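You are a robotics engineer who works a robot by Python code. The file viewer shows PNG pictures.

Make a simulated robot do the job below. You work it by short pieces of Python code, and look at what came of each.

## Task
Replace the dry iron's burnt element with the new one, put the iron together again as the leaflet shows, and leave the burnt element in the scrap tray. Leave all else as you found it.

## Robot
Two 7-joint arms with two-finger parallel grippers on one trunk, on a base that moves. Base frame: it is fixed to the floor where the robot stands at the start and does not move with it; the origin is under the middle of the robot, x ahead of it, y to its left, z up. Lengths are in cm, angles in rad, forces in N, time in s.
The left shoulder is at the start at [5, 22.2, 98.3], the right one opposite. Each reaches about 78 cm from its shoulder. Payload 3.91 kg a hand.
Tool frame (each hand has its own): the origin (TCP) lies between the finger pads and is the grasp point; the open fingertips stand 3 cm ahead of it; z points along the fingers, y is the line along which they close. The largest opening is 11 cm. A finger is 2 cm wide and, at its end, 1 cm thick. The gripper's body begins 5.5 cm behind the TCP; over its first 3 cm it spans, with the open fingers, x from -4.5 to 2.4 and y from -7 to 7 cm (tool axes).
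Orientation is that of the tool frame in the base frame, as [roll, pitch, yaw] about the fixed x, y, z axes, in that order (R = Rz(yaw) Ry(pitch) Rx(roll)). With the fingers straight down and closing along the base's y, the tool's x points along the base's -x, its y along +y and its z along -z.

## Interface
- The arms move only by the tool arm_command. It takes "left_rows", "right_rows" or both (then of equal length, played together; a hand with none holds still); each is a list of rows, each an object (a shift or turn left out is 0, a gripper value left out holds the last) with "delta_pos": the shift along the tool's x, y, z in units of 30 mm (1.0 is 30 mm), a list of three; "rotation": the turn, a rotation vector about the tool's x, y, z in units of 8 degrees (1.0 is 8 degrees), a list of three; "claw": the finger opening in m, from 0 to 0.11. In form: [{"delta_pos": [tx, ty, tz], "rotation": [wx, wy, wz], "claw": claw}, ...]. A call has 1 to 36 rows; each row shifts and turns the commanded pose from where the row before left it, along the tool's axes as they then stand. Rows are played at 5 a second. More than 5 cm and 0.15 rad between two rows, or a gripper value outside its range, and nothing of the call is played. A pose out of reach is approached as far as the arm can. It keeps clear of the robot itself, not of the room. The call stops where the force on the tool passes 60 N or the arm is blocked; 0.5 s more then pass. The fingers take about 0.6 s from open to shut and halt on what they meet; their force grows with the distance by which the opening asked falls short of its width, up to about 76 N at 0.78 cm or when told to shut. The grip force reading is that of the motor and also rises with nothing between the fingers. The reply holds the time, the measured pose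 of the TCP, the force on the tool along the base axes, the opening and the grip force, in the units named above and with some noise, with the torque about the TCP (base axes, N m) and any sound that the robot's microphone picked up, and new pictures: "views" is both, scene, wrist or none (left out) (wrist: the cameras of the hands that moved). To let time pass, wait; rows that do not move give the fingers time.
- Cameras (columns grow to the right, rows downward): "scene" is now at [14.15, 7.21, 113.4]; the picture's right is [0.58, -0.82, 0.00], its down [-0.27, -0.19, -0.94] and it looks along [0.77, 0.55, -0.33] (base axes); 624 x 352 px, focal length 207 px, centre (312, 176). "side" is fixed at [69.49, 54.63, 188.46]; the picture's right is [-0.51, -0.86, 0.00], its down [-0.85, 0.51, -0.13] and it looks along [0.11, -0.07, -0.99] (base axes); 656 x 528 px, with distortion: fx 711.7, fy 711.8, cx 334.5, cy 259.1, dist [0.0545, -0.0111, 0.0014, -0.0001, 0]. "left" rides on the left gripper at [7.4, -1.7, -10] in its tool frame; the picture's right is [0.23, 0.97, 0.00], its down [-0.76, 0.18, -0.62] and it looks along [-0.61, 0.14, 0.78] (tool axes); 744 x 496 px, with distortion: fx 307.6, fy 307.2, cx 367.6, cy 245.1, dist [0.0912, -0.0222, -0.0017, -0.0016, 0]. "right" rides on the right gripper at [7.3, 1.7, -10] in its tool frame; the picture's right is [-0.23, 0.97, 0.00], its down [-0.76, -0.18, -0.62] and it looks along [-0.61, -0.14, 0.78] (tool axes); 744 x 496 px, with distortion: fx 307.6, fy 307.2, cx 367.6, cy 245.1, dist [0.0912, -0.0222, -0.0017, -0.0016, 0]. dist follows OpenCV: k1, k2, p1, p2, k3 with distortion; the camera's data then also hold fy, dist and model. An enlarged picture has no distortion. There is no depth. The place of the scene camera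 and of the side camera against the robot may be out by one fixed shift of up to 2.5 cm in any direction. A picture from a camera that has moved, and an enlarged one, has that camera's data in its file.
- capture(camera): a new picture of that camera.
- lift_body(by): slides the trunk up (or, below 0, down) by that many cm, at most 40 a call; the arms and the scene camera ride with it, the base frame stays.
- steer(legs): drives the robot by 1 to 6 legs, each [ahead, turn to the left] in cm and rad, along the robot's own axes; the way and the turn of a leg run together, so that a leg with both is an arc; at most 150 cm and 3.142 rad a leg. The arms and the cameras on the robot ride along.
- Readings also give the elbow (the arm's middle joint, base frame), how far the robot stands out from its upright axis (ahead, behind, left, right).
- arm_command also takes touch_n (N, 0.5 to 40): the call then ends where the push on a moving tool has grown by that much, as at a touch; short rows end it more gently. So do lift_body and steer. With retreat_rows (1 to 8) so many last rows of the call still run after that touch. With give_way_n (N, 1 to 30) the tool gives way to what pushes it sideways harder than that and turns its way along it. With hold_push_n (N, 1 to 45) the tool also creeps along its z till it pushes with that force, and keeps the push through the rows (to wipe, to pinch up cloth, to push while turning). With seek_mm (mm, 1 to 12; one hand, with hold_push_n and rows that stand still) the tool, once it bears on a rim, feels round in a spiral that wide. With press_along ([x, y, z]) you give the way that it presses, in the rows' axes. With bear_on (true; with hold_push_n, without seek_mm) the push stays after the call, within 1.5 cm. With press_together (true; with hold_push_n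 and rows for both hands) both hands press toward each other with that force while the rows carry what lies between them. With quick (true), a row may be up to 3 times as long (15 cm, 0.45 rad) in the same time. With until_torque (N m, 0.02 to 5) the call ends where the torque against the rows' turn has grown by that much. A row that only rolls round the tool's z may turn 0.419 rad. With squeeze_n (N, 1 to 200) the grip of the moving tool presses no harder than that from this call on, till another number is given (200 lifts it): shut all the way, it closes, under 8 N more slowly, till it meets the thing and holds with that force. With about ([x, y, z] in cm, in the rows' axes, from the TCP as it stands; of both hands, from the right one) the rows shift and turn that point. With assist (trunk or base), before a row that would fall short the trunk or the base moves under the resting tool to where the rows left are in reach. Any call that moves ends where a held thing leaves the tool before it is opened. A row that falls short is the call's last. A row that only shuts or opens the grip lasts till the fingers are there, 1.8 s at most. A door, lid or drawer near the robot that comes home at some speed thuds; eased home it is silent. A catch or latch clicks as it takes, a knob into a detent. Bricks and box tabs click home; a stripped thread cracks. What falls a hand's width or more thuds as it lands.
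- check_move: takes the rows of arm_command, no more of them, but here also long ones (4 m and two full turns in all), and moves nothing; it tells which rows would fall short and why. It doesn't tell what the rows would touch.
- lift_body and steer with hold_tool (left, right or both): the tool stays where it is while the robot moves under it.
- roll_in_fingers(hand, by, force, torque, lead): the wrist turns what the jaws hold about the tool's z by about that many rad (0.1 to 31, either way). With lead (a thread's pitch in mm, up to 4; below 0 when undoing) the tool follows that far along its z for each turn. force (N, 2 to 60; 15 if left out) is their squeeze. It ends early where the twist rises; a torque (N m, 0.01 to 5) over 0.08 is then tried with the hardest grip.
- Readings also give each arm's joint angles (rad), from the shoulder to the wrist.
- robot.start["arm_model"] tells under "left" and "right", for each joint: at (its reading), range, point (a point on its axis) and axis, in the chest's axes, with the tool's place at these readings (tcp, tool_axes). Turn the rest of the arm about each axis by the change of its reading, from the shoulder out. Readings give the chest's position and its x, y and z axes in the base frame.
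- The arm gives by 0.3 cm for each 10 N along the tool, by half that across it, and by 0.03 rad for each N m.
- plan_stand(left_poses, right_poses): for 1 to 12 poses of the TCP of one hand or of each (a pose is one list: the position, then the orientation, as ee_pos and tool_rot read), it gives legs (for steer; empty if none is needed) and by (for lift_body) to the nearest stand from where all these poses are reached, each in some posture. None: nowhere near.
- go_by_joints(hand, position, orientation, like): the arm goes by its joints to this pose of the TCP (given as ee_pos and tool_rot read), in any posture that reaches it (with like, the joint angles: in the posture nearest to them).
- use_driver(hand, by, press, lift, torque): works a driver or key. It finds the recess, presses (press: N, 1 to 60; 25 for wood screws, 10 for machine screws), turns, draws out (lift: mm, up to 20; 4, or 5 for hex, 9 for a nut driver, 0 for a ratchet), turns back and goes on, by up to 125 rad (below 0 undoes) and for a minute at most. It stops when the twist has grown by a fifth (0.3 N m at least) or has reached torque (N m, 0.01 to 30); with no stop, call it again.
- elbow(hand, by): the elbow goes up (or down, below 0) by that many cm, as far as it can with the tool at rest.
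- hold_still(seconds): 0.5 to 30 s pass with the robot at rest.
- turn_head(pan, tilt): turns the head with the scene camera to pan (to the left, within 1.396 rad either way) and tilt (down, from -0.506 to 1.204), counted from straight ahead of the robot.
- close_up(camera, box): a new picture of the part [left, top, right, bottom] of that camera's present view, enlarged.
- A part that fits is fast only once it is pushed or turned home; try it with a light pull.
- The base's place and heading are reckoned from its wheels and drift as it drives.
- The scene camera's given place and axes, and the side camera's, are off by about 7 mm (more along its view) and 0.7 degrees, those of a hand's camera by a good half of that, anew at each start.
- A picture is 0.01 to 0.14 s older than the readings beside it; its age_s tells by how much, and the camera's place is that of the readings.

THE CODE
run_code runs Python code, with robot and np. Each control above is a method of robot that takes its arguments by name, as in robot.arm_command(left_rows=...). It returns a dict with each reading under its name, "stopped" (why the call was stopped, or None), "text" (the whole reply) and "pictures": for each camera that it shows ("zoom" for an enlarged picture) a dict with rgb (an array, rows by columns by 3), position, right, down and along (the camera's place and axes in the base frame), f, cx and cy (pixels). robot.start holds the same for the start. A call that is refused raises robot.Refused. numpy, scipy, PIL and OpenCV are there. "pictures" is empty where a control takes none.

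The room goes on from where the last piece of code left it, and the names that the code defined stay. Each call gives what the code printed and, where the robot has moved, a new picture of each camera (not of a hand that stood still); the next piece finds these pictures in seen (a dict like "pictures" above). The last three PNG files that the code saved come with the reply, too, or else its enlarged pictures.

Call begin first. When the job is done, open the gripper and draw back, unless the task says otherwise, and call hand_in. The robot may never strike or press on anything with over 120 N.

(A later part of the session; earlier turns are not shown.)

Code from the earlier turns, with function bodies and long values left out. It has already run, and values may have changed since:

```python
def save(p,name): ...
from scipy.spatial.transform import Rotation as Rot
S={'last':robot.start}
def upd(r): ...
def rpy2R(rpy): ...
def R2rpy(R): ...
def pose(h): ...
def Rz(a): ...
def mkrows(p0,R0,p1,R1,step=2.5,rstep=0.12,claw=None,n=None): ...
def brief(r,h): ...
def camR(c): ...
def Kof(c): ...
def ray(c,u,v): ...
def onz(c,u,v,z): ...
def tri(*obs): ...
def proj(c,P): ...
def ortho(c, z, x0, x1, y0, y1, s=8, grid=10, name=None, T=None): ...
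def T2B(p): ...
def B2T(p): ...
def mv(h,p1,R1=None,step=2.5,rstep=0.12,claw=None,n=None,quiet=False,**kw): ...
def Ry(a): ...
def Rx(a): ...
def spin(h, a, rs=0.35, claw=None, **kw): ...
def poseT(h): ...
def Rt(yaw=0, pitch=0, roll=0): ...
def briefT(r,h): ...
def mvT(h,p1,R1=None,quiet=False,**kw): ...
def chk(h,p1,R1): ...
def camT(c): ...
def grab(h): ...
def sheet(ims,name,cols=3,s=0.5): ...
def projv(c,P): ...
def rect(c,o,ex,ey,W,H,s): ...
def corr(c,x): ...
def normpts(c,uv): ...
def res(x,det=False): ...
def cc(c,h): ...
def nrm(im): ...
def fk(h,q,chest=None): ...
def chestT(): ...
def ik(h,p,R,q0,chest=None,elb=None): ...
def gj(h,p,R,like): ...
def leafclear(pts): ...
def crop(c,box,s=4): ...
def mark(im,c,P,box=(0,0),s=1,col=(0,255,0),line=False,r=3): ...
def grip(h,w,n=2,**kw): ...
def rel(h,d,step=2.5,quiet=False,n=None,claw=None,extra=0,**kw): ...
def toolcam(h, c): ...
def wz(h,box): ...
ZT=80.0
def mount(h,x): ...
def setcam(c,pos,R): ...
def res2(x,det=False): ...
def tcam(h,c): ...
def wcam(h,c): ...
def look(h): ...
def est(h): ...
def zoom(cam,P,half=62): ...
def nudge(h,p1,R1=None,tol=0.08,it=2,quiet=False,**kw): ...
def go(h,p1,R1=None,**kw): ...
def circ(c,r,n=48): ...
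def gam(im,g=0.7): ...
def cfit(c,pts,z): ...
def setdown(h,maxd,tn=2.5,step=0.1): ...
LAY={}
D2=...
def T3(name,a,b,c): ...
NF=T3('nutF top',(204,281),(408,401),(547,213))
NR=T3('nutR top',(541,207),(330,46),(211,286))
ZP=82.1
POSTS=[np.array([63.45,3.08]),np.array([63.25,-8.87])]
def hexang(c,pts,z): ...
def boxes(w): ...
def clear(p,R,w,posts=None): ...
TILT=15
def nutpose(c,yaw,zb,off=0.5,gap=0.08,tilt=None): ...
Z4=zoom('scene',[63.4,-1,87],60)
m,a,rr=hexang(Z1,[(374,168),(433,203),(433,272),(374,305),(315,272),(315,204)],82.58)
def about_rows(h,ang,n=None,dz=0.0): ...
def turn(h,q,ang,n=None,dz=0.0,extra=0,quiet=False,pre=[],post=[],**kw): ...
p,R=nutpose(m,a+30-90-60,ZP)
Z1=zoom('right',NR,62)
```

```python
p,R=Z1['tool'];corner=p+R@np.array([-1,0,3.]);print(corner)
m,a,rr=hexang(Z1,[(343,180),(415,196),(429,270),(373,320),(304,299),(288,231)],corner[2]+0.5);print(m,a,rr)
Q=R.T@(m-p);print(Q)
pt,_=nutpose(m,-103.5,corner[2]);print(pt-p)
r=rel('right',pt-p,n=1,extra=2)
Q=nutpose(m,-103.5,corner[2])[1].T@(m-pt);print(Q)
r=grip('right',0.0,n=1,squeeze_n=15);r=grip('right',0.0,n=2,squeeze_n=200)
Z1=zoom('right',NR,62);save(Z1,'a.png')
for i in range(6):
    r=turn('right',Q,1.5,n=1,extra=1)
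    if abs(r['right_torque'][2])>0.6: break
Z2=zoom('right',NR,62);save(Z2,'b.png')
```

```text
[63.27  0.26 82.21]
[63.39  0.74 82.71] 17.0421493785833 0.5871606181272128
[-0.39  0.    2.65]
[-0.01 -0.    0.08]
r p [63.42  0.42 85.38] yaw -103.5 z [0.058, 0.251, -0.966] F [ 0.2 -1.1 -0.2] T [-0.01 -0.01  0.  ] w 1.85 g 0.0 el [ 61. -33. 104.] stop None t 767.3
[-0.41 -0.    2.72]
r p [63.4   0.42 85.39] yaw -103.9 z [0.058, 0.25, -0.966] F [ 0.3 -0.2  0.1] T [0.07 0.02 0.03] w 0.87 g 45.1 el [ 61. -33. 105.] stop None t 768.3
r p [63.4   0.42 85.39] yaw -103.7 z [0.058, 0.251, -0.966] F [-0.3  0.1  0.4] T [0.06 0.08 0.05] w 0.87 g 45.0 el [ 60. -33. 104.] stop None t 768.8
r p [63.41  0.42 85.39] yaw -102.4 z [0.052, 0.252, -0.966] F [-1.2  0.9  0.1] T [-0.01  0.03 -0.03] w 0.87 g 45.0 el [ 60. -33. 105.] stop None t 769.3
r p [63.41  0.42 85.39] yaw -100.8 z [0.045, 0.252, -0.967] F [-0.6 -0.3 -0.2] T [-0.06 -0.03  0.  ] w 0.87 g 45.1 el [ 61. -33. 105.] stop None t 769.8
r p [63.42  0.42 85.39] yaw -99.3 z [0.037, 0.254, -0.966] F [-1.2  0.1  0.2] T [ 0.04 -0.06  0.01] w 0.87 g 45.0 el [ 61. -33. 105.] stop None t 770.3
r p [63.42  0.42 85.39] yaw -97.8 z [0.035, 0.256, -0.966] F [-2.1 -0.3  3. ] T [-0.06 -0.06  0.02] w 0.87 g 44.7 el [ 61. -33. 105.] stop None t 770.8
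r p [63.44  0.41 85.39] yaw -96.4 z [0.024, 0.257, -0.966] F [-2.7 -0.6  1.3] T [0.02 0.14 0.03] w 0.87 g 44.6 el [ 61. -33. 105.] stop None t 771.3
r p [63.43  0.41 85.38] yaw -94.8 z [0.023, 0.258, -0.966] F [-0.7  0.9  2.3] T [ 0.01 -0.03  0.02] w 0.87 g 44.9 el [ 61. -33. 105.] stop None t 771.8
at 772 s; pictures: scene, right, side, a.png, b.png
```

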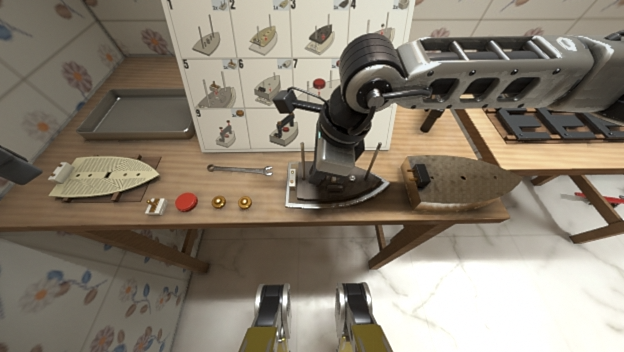

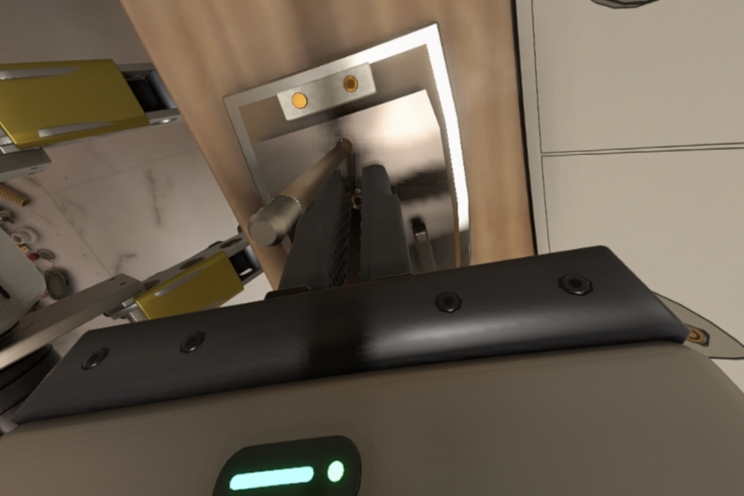

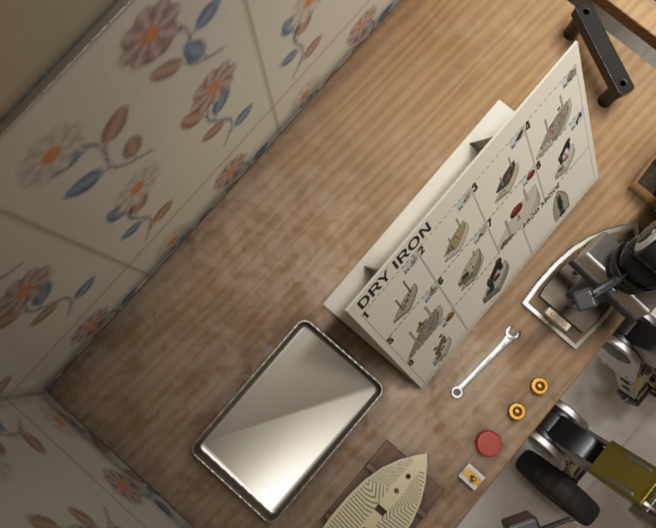

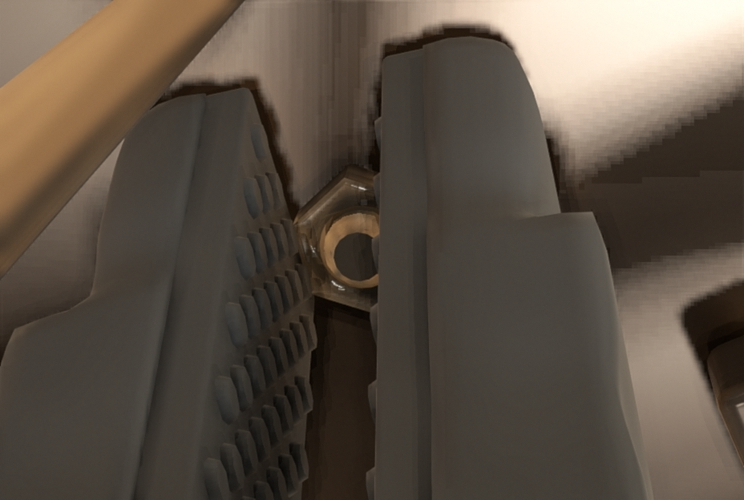

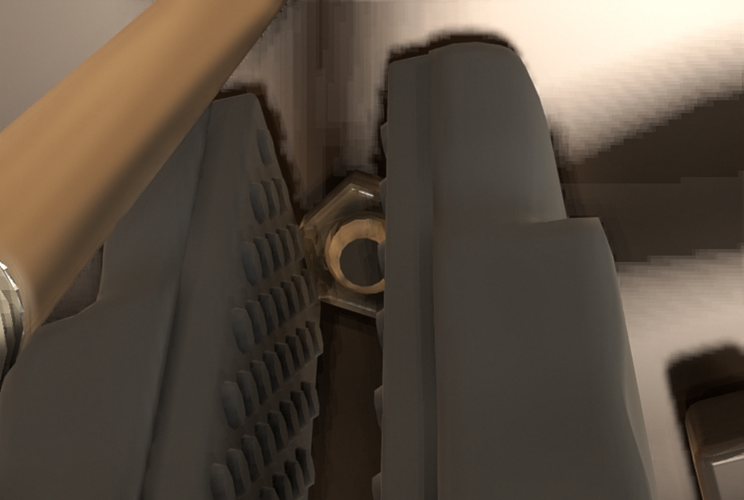

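```python
for i in range(11):
    r=turn('right',Q,-3,n=1,extra=1)
    tz=r['right_torque'][2]
    if abs(tz)>0.15: break
Z2=zoom('right',NR,62);save(Z2,'b.png')
```

```text
r p [63.42  0.41 85.38] yaw -97.6 z [0.038, 0.257, -0.966] F [0.3 1.  2.8] T [-0.05  0.05  0.02] w 0.87 g 44.9 el [ 61. -33. 105.] stop None t 772.4
r p [63.4   0.41 85.38] yaw -100.5 z [0.05, 0.254, -0.966] F [-0.   1.5  2.2] T [0.03 0.04 0.02] w 0.87 g 44.7 el [ 60. -33. 105.] stop None t 772.8
r p [63.41  0.41 85.38] yaw -103.6 z [0.056, 0.255, -0.965] F [-1.3 -0.8  2.7] T [ 0.01 -0.03  0.1 ] w 0.87 g 44.7 el [ 60. -33. 104.] stop None t 773.3
r p [63.38  0.41 85.38] yaw -106.8 z [0.077, 0.251, -0.965] F [ 0.1  0.5 -0.8] T [-0.03  0.03  0.01] w 0.87 g 44.8 el [ 61. -33. 104.] stop None t 774.0
r p [63.34  0.5  85.44] yaw -109.6 z [0.091, 0.247, -0.965] F [-0.4 -0.4 -0.5] T [ 0.06 -0.03  0.06] w 0.87 g 44.9 el [ 60. -33. 104.] stop None t 774.5
r p [63.33  0.5  85.44] yaw -112.6 z [0.104, 0.24, -0.965] F [1.8 2.5 1.1] T [-0.04 -0.08  0.08] w 0.87 g 45.0 el [ 60. -33. 104.] stop None t 774.9
r p [63.33  0.5  85.44] yaw -115.4 z [0.11, 0.242, -0.964] F [0.6 2.4 0.1] T [ 0.03 -0.02  0.06] w 0.87 g 45.0 el [ 61. -33. 104.] stop None t 775.4
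r p [63.31  0.51 85.44] yaw -118.4 z [0.121, 0.23, -0.966] F [-0.   2.4  0.3] T [ 0.02 -0.07  0.09] w 0.87 g 44.8 el [ 60. -32. 104.] stop None t 775.9
r p [63.3   0.52 85.44] yaw -121.8 z [0.139, 0.221, -0.965] F [-0.   0.2  0. ] T [0.1  0.03 0.07] w 0.87 g 45.1 el [ 61. -33. 104.] stop None t 776.6
r p [63.33  0.43 85.59] yaw -124.6 z [0.15, 0.213, -0.966] F [ 0.4  0.1 -0.1] T [0.07 0.01 0.1 ] w 0.87 g 45.1 el [ 61. -33. 103.] stop None t 777.1
r p [63.32  0.43 85.59] yaw -127.5 z [0.159, 0.207, -0.965] F [0.7 1.5 0. ] T [-0.01 -0.06  0.12] w 0.87 g 45.2 el [ 61. -32. 104.] stop None t 777.6
at 778 s; pictures: scene, right, side, b.png
```

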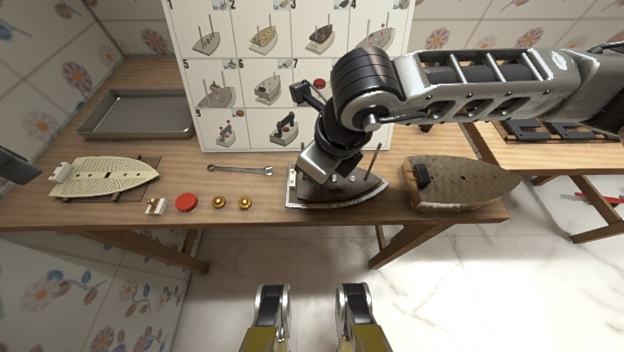

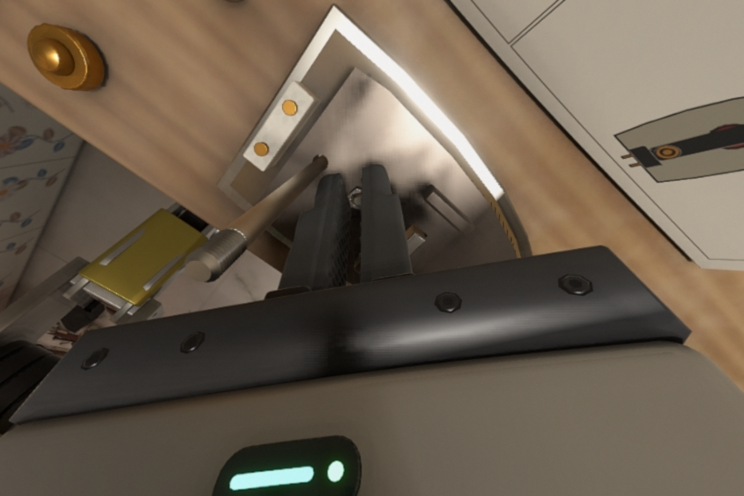

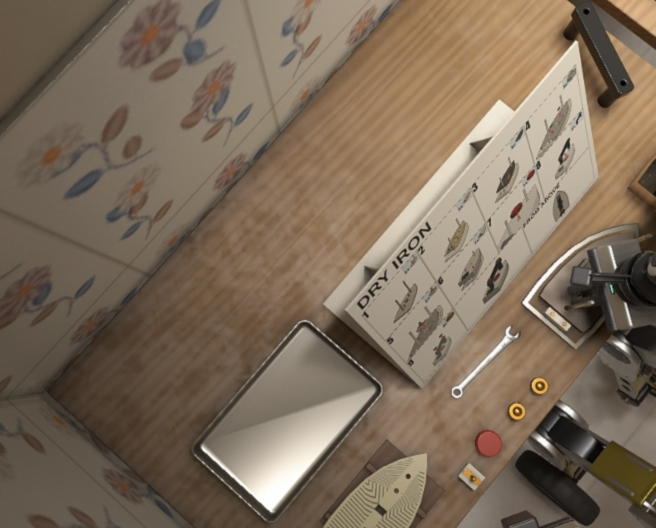

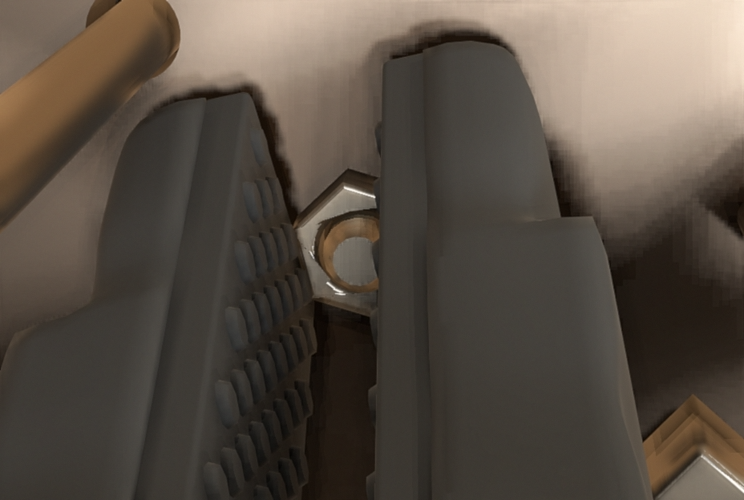

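```python
def qpt(h,Q):
    p,R=poseT(h);return p+R@Q
def yawof(h):
    p,R=poseT(h);return np.degrees(np.arctan2(-R[0,1],R[1,1]))
def shift_rows(h,rows,d):
    # add a table-frame shift d, spread over rows that turn about the vertical
    p,R=poseT(h);out=[]
    for row in rows:
        row=dict(row);row['delta_pos']=list(map(float,np.array(row.get('delta_pos',[0,0,0]))+R.T@d/len(rows)/3))
        out.append(row);R=R@Rot.from_rotvec(np.radians(np.array(row.get('rotation',[0,0,0]))*8)).as_matrix()
    return out
def pulltest(h,d=0.2):
    z0=poseT(h)[0][2]
    r=rel(h,[0,0,d],n=1,extra=3,quiet=True);f=r.get(h+'_mean force',r[h+'_force'])[2];z1=poseT(h)[0][2]
    return f,z1-z0
class Nut:
    def __init__(s,h,Q,c,yaw0):
        s.h,s.Q,s.c,s.yaw0,s.ang=h,np.array(Q),np.array(c,float),yaw0,0.
    def target(s): return s.c+[0,0,0.1*s.ang/360]
    def back(s,sg,gain=0.5):
        h=s.h
        e=s.target()-qpt(h,s.Q);e=np.clip(e*gain,-0.1,0.1)
        da=(s.yaw0-30*sg-yawof(h)+180)%360-180
        rows=[{'claw':0.017}]+shift_rows(h,about_rows(h,da,8),e)+[{}]
        return upd(robot.arm_command(**{h+'_rows':rows},about=list(map(float,s.Q))))
    def stroke(s,sg,ang=60,**kw):
        h=s.h;y0=yawof(h)
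        rows=[{'claw':0.0}]+about_rows(h,sg*ang,8,dz=0.1*sg*ang/360)+[{}]*2
        r=upd(robot.arm_command(**{h+'_rows':rows},about=list(map(float,s.Q)),**kw))
        s.ang+=(yawof(h)-y0+180)%360-180
        print('ang %.0f'%s.ang,'yaw %.0f'%yawof(h),'err',qpt(h,s.Q)-s.target(),'F',B2T(r[h+'_force']).round(1),'Tz',r[h+'_torque'][2],'w',r[h+'_width'],'g',r[h+'_grip_force'],'elz',r[h+'_elbow'][2],r['stopped'],[l for l in r['text'].split('\n') if 'heard' in l])
        return r
print(qpt('right',Q))
N=Nut('right',Q,[63.42,0.76,82.7],-91);N.ang=-24
r=N.stroke(1,ang=66.5)
for i in range(5):
    r=N.back(1)
    if r['stopped']: print(r['stopped']);break
    if i==0: Z1=zoom('right',NR,62);save(Z1,'a.png')
    r=N.stroke(1)
    if r['stopped'] or r['right_width']<0.7: break
r=N.back(1)
Z2=zoom('right',NR,62);save(Z2,'b.png')
```

```text
[63.51  0.68 82.85]
ang 42 yaw -61 err [-0.02 -0.03 -0.03] F [-0.9  3.2  0.6] Tz 0.01 w 0.87 g 44.5 elz 104.96 None []
ang 102 yaw -61 err [-0.08 -0.01 -0.  ] F [-1.3  4.  -0.6] Tz -0.01 w 0.88 g 76.4 elz 105.33 None []
ang 163 yaw -61 err [ 0.06  0.01 -0.09] F [-3.7 -0.3  0.9] Tz 0.05 w 0.86 g 75.9 elz 105.61 None []
ang 223 yaw -61 err [-0.01  0.02  0.  ] F [-1.3  0.1  0.3] Tz 0.02 w 0.87 g 76.4 elz 105.3 None []
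ang 283 yaw -61 err [ 0.19 -0.02  0.09] F [ 0.2 -1.3  2.6] Tz 0.01 w 0.83 g 75.8 elz 106.09 None []
ang 344 yaw -61 err [ 0.05 -0.07  0.  ] F [ 0.1 -1.8  0.7] Tz 0.03 w 0.89 g 75.8 elz 106.39 None []
at 808 s; pictures: scene, right, side, a.png, b.png
```

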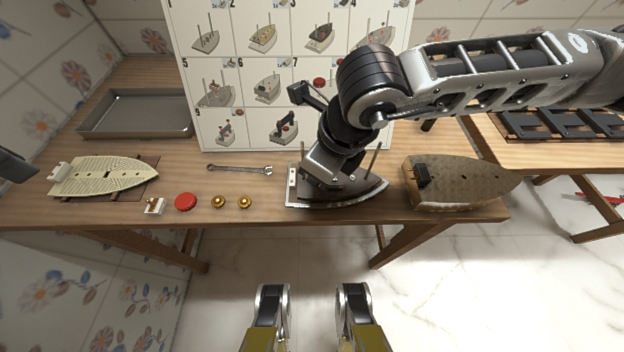

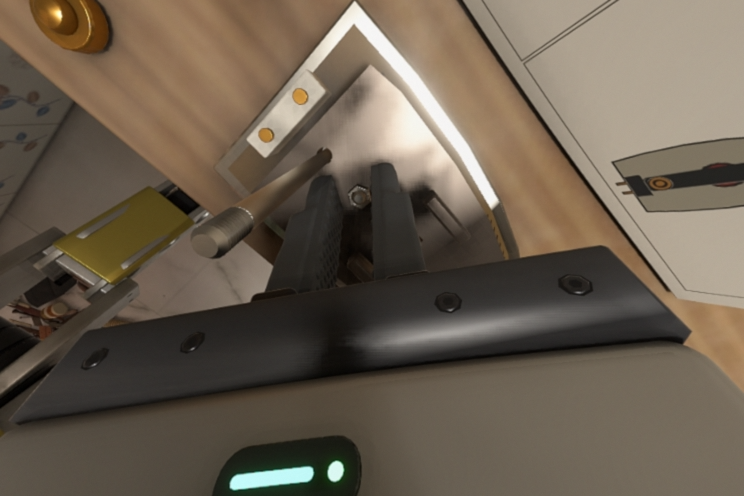

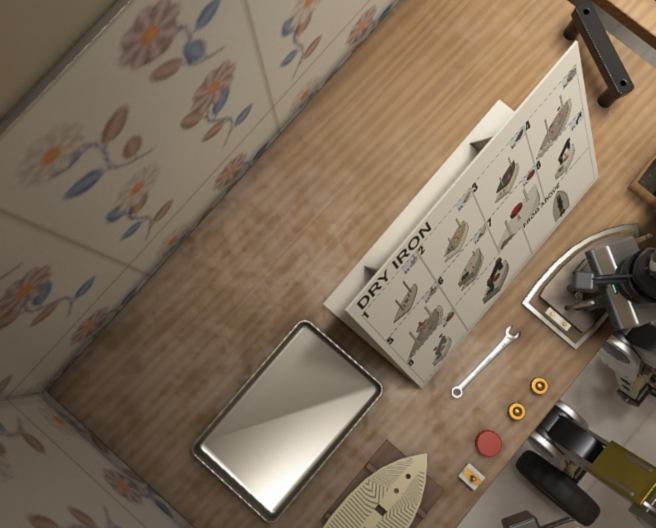

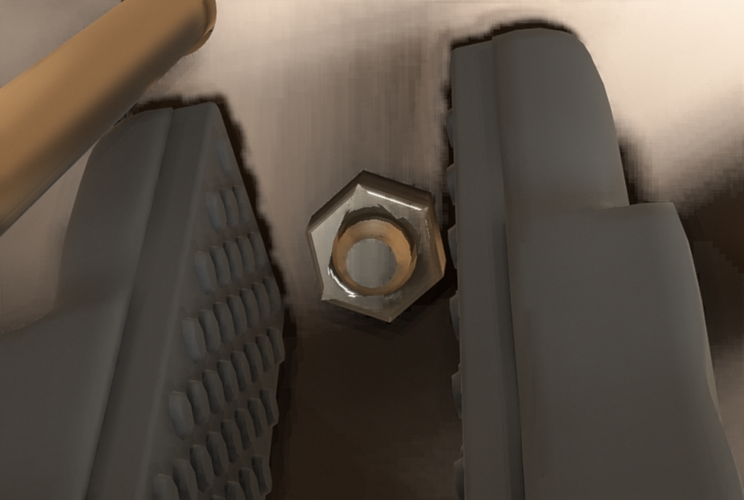

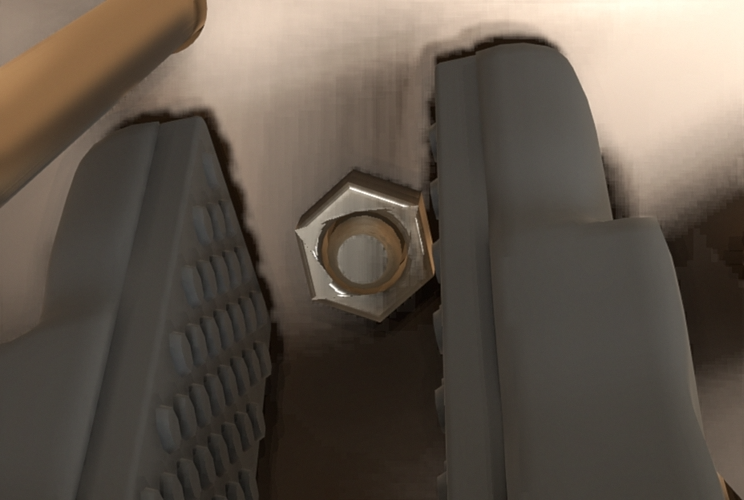

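```python
def undo(N,nmax,first_back=False,test_from=800):
    for i in range(nmax):
        if i or first_back:
            r=N.back(1)
            if r['stopped']: print(r['stopped']);return 'stop'
        r=N.stroke(1)
        if r['stopped'] or r[N.h+'_width']<0.7: return 'stop'
        if N.ang>test_from:
            f,dz=pulltest(N.h,0.2);print('    pull',f,round(dz,2))
            if f>-1.2:
                f,dz=pulltest(N.h,0.15);print('    pull2',f,round(dz,2))
                if f>-1.5: return 'free'
                rel(N.h,[0,0,-0.15],n=1,quiet=True)
            rel(N.h,[0,0,-0.2],n=1,quiet=True)
    return 'more'
print(undo(N,16))
Z2=zoom('right',NR+[0,0,0.4],62);save(Z2,'b.png')
Z4=zoom('scene',NR,52);save(Z4,'c.png')
```

```text
ang 404 yaw -61 err [ 0.03 -0.11 -0.09] F [ 0.6 -3.6  0.2] Tz 0.02 w 0.86 g 75.7 elz 106.71 None []
ang 464 yaw -61 err [-0.11  0.   -0.09] F [-2.  -1.6 -0.2] Tz 0.04 w 0.89 g 76.0 elz 106.51 None []
ang 524 yaw -61 err [-0.06  0.13  0.05] F [-2.2  1.1  2.4] Tz 0.0 w 0.88 g 76.0 elz 107.04 None []
ang 584 yaw -61 err [ 0.02  0.12 -0.12] F [-1.2  0.8  2.5] Tz -0.01 w 0.86 g 76.1 elz 106.9 None []
ang 644 yaw -61 err [ 0.14 -0.22 -0.03] F [-1.9 -3.3  0.3] Tz 0.04 w 0.86 g 76.5 elz 107.38 None []
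ang 704 yaw -61 err [0.01 0.02 0.02] F [0.8 0.7 2.7] Tz -0.03 w 0.9 g 75.9 elz 107.33 None []
ang 765 yaw -61 err [0.1  0.03 0.03] F [-1.3 -0.4  1.8] Tz 0.0 w 0.88 g 75.9 elz 108.17 None []
ang 825 yaw -61 err [-0.01 -0.16  0.02] F [ 3.3 -1.2 -0.4] Tz 0.01 w 0.86 g 75.7 elz 108.04 None []
    pull -4.76 0.0
ang 885 yaw -61 err [-0.08 -0.01  0.04] F [ 1.1 -2.8  1.5] Tz 0.0 w 0.87 g 75.2 elz 108.56 None []
    pull -3.04 0.0
ang 945 yaw -61 err [-0.02 -0.07  0.03] F [-1.6 -4.5  3.3] Tz 0.02 w 0.86 g 75.7 elz 108.73 None []
    pull -2.44 0.0
ang 1005 yaw -61 err [-0.16  0.06 -0.01] F [-0.9 -1.7  0.1] Tz -0.03 w 0.88 g 75.7 elz 108.72 None []
    pull -5.08 0.0
ang 1065 yaw -61 err [-0.14  0.11 -0.1 ] F [-3.4  1.8  0. ] Tz 0.0 w 0.86 g 76.3 elz 108.77 None []
    pull -5.11 0.0
ang 1125 yaw -61 err [ 0.02  0.01 -0.03] F [-3.4 -1.3  2. ] Tz 0.0 w 0.89 g 76.3 elz 109.34 None []
    pull -2.26 0.01
ang 1186 yaw -61 err [ 0.14  0.   -0.04] F [-1.9  2.2 -0.2] Tz 0.02 w 0.89 g 75.8 elz 109.67 None []
    pull -4.7 0.01
ang 1246 yaw -61 err [ 0.08 -0.04 -0.13] F [ 1.5 -0.7  0.4] Tz 0.01 w 0.88 g 76.0 elz 109.66 None []
    pull -5.56 0.01
ang 1306 yaw -61 err [ 0.04  0.01 -0.1 ] F [ 1.8  1.8 -0.8] Tz 0.0 w 0.87 g 76.1 elz 109.98 None []
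    pull -4.74 0.0
more
at 902 s; pictures: scene, right, side, b.png, c.png
```

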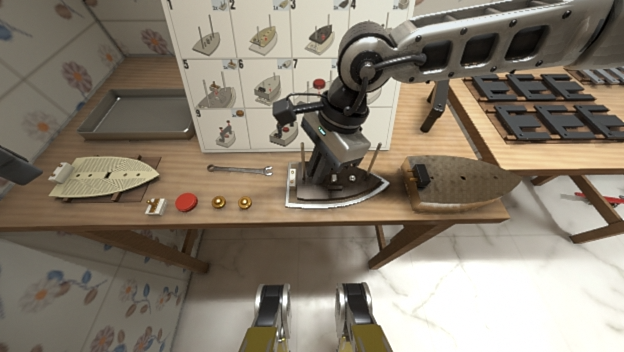

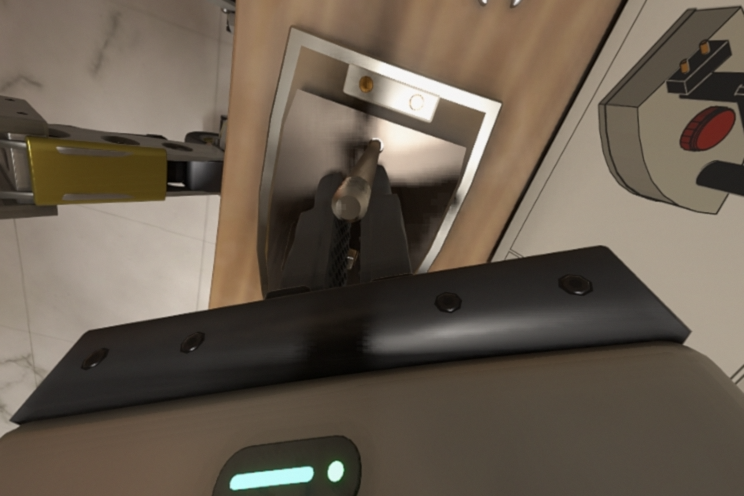

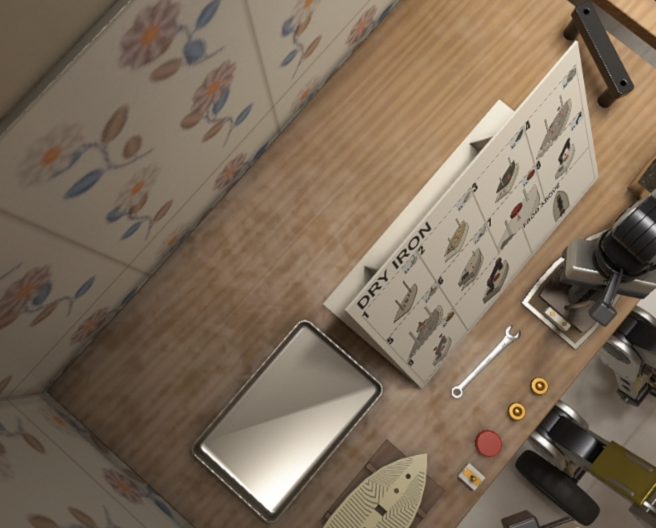

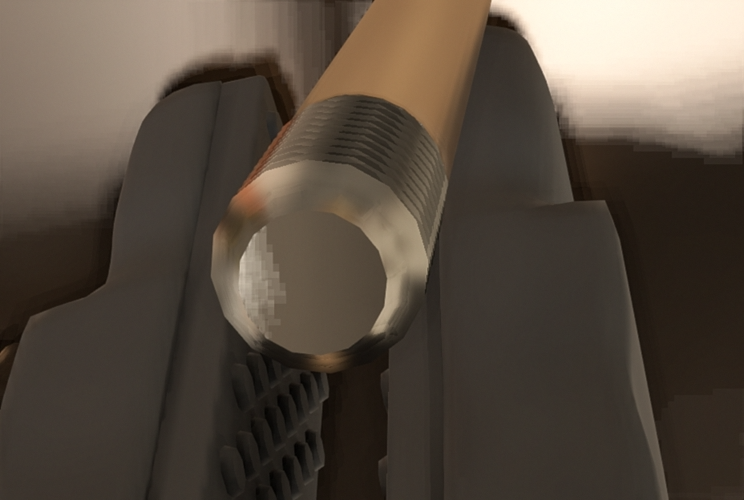

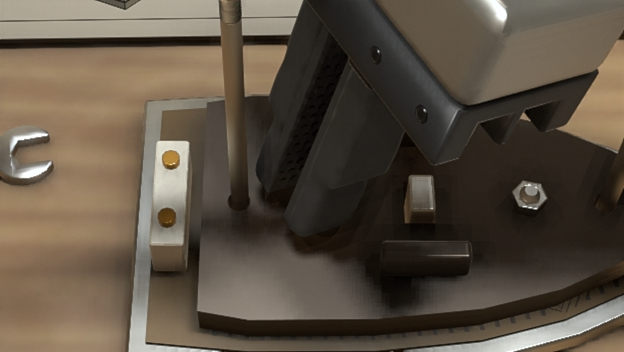

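```python
st=undo(N,18,first_back=True);print(st)
briefT(S['last'],'right')
Z4=zoom('scene',NR,52);save(Z4,'c.png')
```

```text
ang 1366 yaw -61 err [ 0.06 -0.04  0.07] F [ 2.6 -1.5  0.3] Tz 0.06 w 0.88 g 76.1 elz 110.64 None []
    pull -4.27 0.0
ang 1426 yaw -61 err [ 0.1   0.01 -0.01] F [ 2.5 -0.1  0.2] Tz 0.0 w 0.85 g 76.8 elz 110.1 None []
    pull -4.12 0.0
ang 1486 yaw -61 err [ 0.09 -0.12 -0.03] F [ 2.9 -0.7  2.6] Tz -0.04 w 0.89 g 75.5 elz 110.47 None []
    pull -0.41 0.18
    pull2 -0.32 0.21
free
r p [63.52  0.4  86.2 ] yaw -60.9 z [-0.146, 0.255, -0.956] F [ 3.4 -1.  -1.1] T [-0.01 -0.07 -0.04] w 0.89 g 76.0 el [ 62. -32. 110.] stop None t 922.9
at 923 s; pictures: scene, right, side, c.png
```

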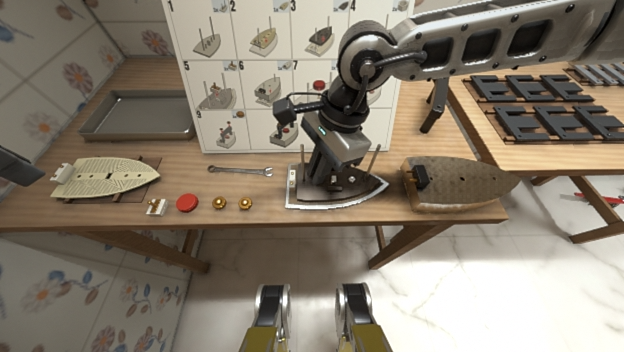

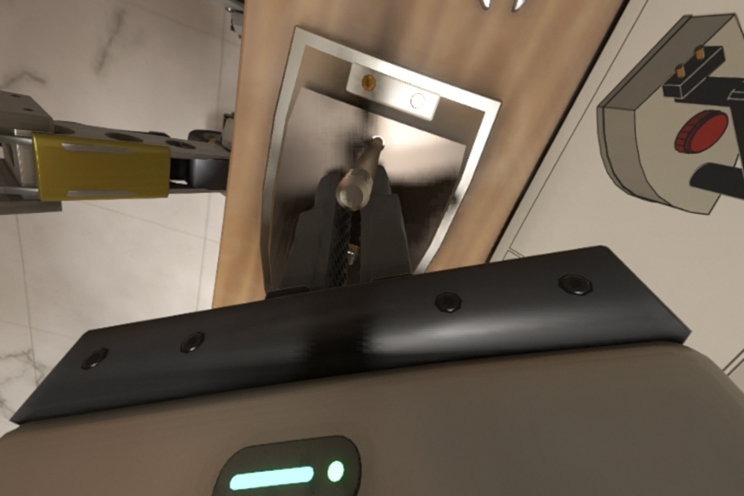

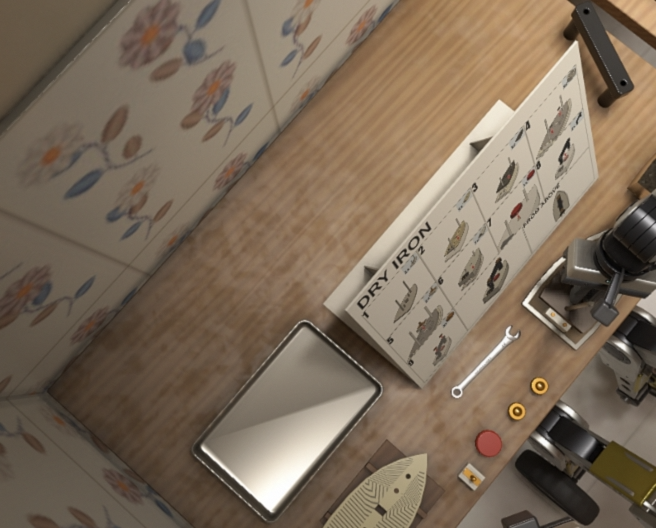

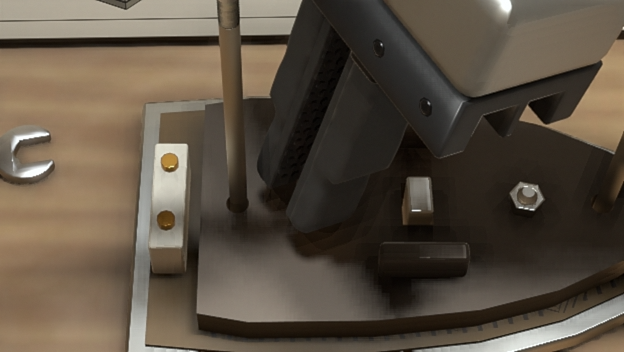

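```python
r=rel('right',[0.04,0,0.7],step=0.15,touch_n=5)
r=turn('right',Q,-30)
Z2=zoom('right',qpt('right',Q),62);save(Z2,'a.png')
r=rel('right',[0,0,11.5],step=1.5)
p,R=nutpose([63.2,14.5],-91,ZT)
r=mvT('right',p+[0,0,14],R)
r=go('right',p+[0,0,0.8],R,step=2)
if setdown('right',1.3,step=0.07):
    LAY['nutR']=est('right');print(LAY['nutR'][0],qpt('right',Q))
    r=grip('right',0.018,n=3)
    Z2=zoom('right',qpt('right',Q),62);save(Z2,'b.png')
    r=rel('right',[0,0,15],step=2)
```

```text
r p [63.6   0.37 86.89] yaw -61.0 z [-0.151, 0.254, -0.955] F [-0.2 -1.   0.1] T [-0.01 -0.01 -0.02] w 0.88 g 76.6 el [ 62. -32. 111.] stop None t 924.2
r p [63.38  0.38 86.85] yaw -90.9 z [-0.007, 0.294, -0.956] F [-0.5  0.8  0.2] T [ 0.01 -0.    0.03] w 0.88 g 75.8 el [ 61. -33. 112.] stop None t 925.6
r p [63.29  0.38 98.38] yaw -90.8 z [-0.006, 0.294, -0.956] F [ 0.2 -0.6  0.7] T [-0.01 -0.02  0.  ] w 0.88 g 76.1 el [ 60. -34. 117.] stop None t 927.6
r p [63.35 14.19 97.25] yaw -91.3 z [0.006, 0.256, -0.967] F [-0.1 -0.2  0. ] T [ 0.01 -0.03  0.02] w 0.88 g 75.8 el [ 63. -20. 118.] stop None t 929.3
r p [63.27 14.33 84.08] yaw -91.2 z [0.008, 0.26, -0.966] F [0.1 0.2 0.1] T [-0.01  0.   -0.01] w 0.88 g 76.2 el [ 64. -19. 111.] stop None t 932.1
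   est [63.24 14.21 84.07]
r p [63.3  14.07 83.42] yaw -91.2 z [0.008, 0.26, -0.966] F [0.3 0.4 0.6] T [-0.01 -0.01 -0.01] w 0.88 g 76.2 el [ 64. -18. 111.] stop None t 935.8
   touched stopped in row 13 (right hand): the force on the tool change
[63.25 14.14 83.37] [63.31 14.38 80.68]
r p [63.31 14.06 83.42] yaw -91.2 z [0.008, 0.26, -0.966] F [-0.2  0.6 -0.4] T [ 0.02  0.03 -0.04] w 1.76 g 0.0 el [ 64. -18. 111.] stop None t 936.5
r p [63.31 13.94 98.53] yaw -91.2 z [0.008, 0.26, -0.966] F [ 0.2 -0.2 -0.5] T [-0.02 -0.03 -0.01] w 1.76 g 0.0 el [ 63. -20. 118.] stop None t 938.5
at 939 s; pictures: scene, right, side, a.png, b.png
```

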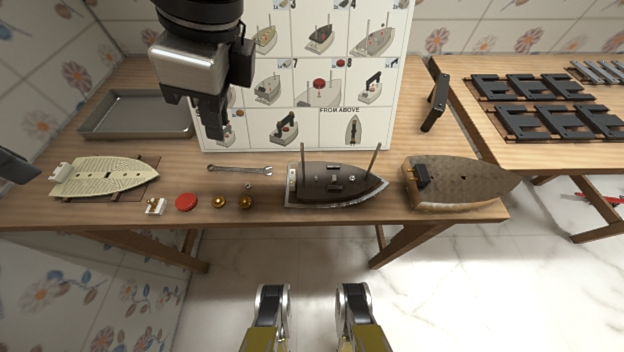

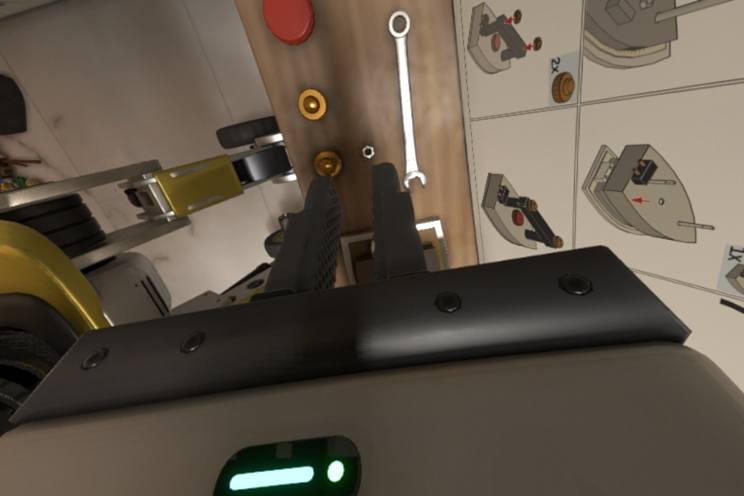

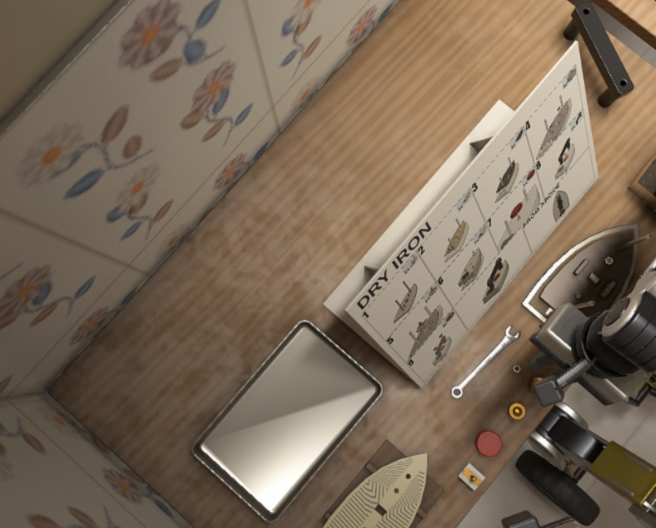

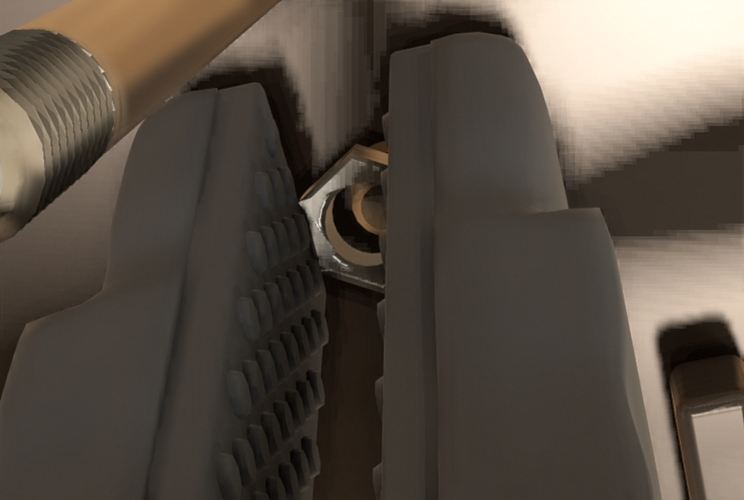

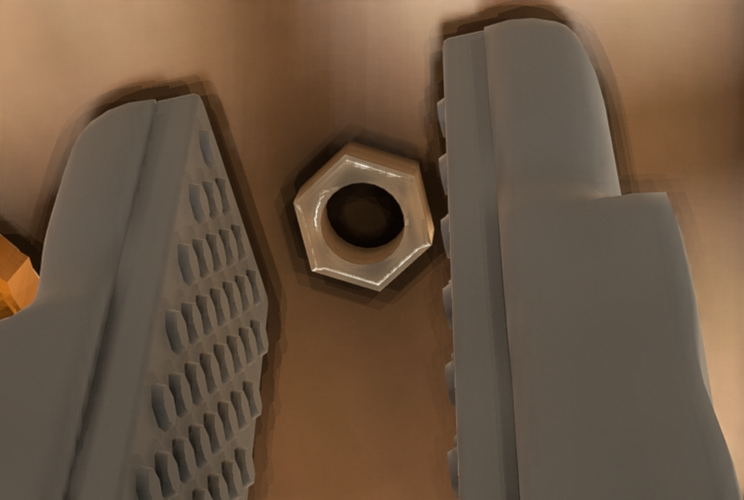

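```python
r=mvT('right',[62,0,102],Rt(-60))
r=mvT('right',[56,-33,104],Rt(0))
r=mvT('left',[58,18,106],Rt(0))
qa=np.array(r['left_joint angles']);print(qa)
qb=qa.copy();qb[5]=-0.35
p,R,pts=fk('left',qb);print(p,R[:,2],pts[3],pts[5])
qc=qb.copy();qc[4]-=np.pi;qc[5]*=-1;qc[6]-=np.pi
for t in np.linspace(0,1,5): print(fk('left',qb+(qc-qb)*t)[0])
print(chk('left',p,R))
```

```text
r p [ 62.02   0.09 101.91] yaw -59.8 z [-0.003, 0.003, -1.0] F [-0.1  0.  -0.3] T [ 0.   -0.02 -0.01] w 1.76 g 0.0 el [ 61. -29. 120.] stop None t 940.1
r p [ 55.63 -33.05 103.94] yaw -0.5 z [0.001, -0.001, -1.0] F [-0.2  0.1 -0.3] T [ 0.01 -0.   -0.02] w 1.76 g 0.1 el [ 36. -51. 112.] stop None t 943.5
l p [ 57.86  18.   106.12] yaw 0.2 z [-0.0, 0.005, -1.0] F [ 0.3 -0.6 -0.1] T [ 0.02 -0.02  0.  ] w 2.02 g 0.2 el [ 53.  46. 118.] stop None t 945.4
[ 1.95  0.9  -1.39  2.27  2.07 -1.77  1.46]
[ 60.14  -0.76 122.24] [ 0.12 -0.98 -0.15] [ 52.92  45.54 118.52] [ 57.95  17.89 125.12]
[ 60.14  -0.76 122.24]
[ 62.47  -0.51 126.5 ]
[ 60.14  -0.61 128.86]
[ 57.83  -1.06 126.51]
[ 60.15  -0.76 122.25]
every row is in reach
at 945 s; pictures: scene, right, left, side
```

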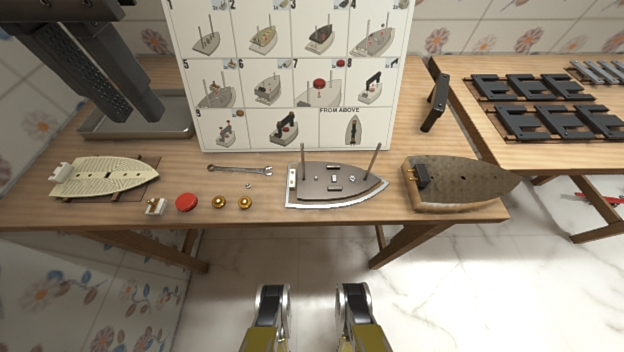

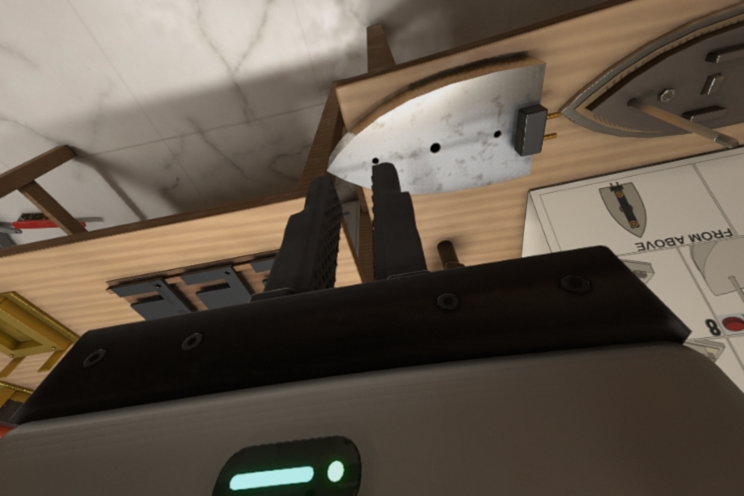

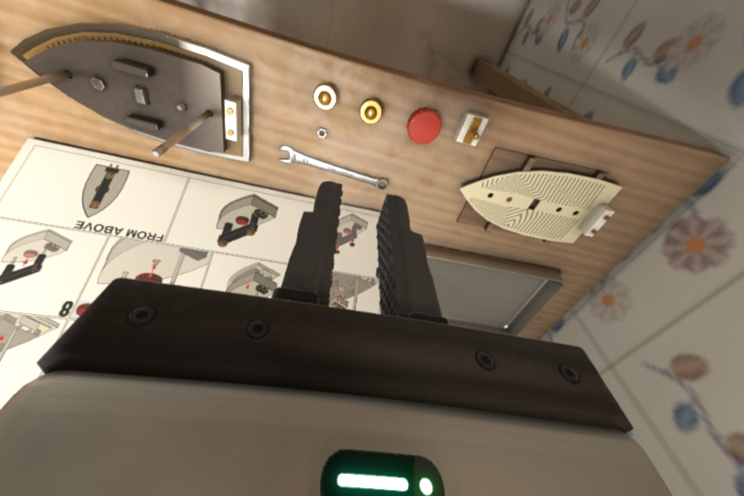

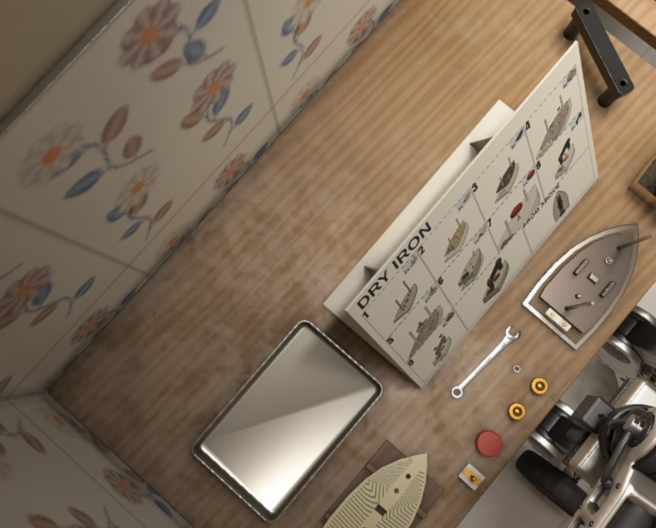

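```python
def flip(h):
    qa=np.array(S['last'][h+'_joint angles']);p0,R0=poseT(h)
    qb=qa.copy();qb[5]=0.35*np.sign(qa[5])
    p,R,_=fk(h,qb);gj(h,p,R,qb)
    qb=np.array(S['last'][h+'_joint angles']);qc=qb.copy()
    qc[4]-=np.pi*np.sign(qb[4]);qc[5]*=-1;qc[6]-=np.pi*np.sign(qb[6])
    p,R=poseT(h);gj(h,p,R,qc)
    qd=qa.copy();qd[4]-=np.pi*np.sign(qa[4]);qd[5]*=-1;qd[6]-=np.pi*np.sign(qa[6])
    gj(h,p0,R0,qd)
r=mvT('left',[63,20,106],Rt(0))
flip('left')
```

```text
l p [ 62.95  19.84 105.77] yaw 0.1 z [-0.003, -0.008, -1.0] F [ 0.3 -1.  -0.7] T [-0.02 -0.02  0.  ] w 2.02 g 0.1 el [ 53.  46. 118.] stop None t 946.5
l p [ 68.71   1.81 122.73] yaw -53.0 z [0.298, -0.948, -0.11] F [0.1 0.2 0.4] T [-0.01 -0.02 -0.01] w 2.02 g 0.1 el [ 53.  46. 116.] stop None t 948.9
[1.834, 0.904, -1.34, 2.11, 1.902, -0.391, 1.312]
l p [ 68.72   1.75 122.7 ] yaw -53.2 z [0.298, -0.948, -0.11] F [-0.3  0.4 -0.2] T [ 0.03 -0.01  0.02] w 2.02 g 0.0 el [ 53.  46. 117.] stop None t 953.5
[1.887, 0.909, -1.407, 2.114, -1.204, 0.354, -1.85]
l p [ 62.97  19.83 105.7 ] yaw 0.1 z [-0.007, -0.005, -1.0] F [-0.2 -0.5 -0.1] T [ 0.01 -0.03 -0.03] w 2.02 g 0.1 el [ 53.  46. 117.] stop None t 956.1
[1.873, 0.913, -1.4, 2.117, -1.183, 1.813, -1.868]
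at 956 s; pictures: scene, left, side
```

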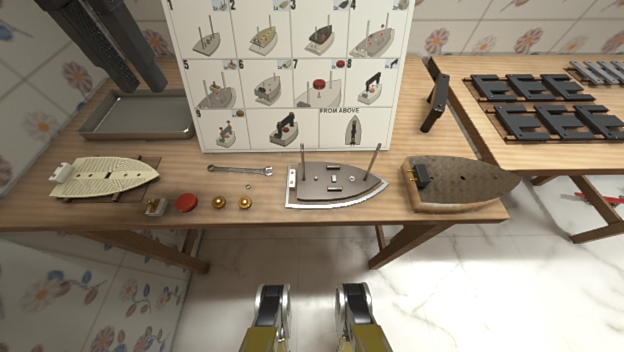

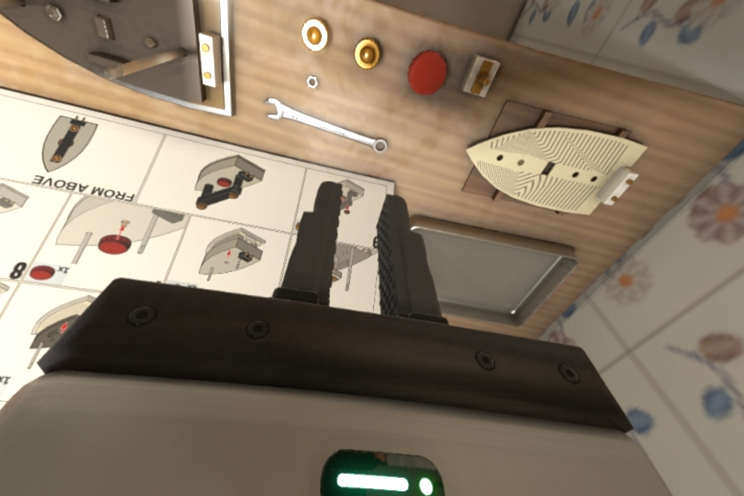

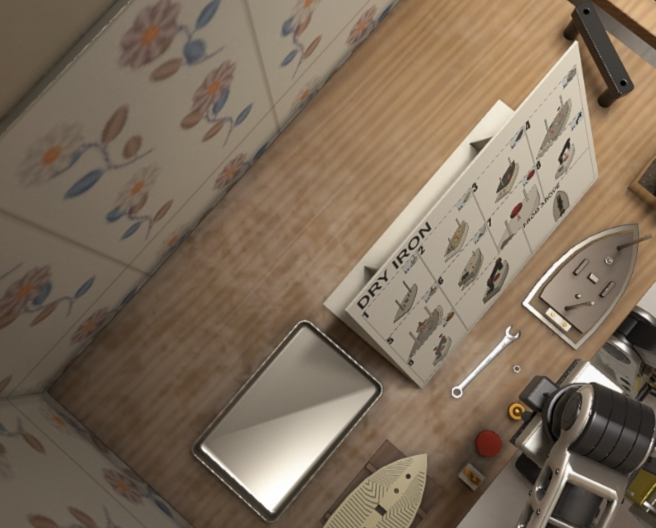

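```python
p,R=nutpose(NF,78,ZP)
print(clear(p,R,1.8))
r=mvT('left',[63,5,102],Rt(60),claw=0.018)
r=go('left',p+[0,0,12.5],R)
r=go('left',p+[0,0,1.3],R,step=1.0,touch_n=3)
Z1=zoom('left',NF,62);save(Z1,'a.png')
```

```text
[(np.float64(1.99), 1), (np.float64(0.87), 6)]
l p [ 63.23   5.17 101.86] yaw 60.2 z [0.007, -0.001, -1.0] F [ 0.9 -0.  -0.3] T [-0.02 -0.   -0.03] w 1.88 g 0.0 el [ 61.  34. 120.] stop None t 958.3
l p [63.67 -6.   97.78] yaw 78.3 z [-0.056, -0.256, -0.965] F [-0.6 -0.6  0.3] T [-0.03  0.02  0.  ] w 1.88 g 0.0 el [ 63.  27. 117.] stop None t 960.7
   est [63.58 -6.05 97.77]
l p [63.44 -5.97 86.69] yaw 78.2 z [-0.056, -0.254, -0.966] F [-1.   0.5 -0.1] T [0. 0. 0.] w 1.88 g 0.1 el [ 64.  27. 111.] stop None t 966.8
   est [63.38 -5.99 86.62]
at 967 s; pictures: scene, left, side, a.png
```

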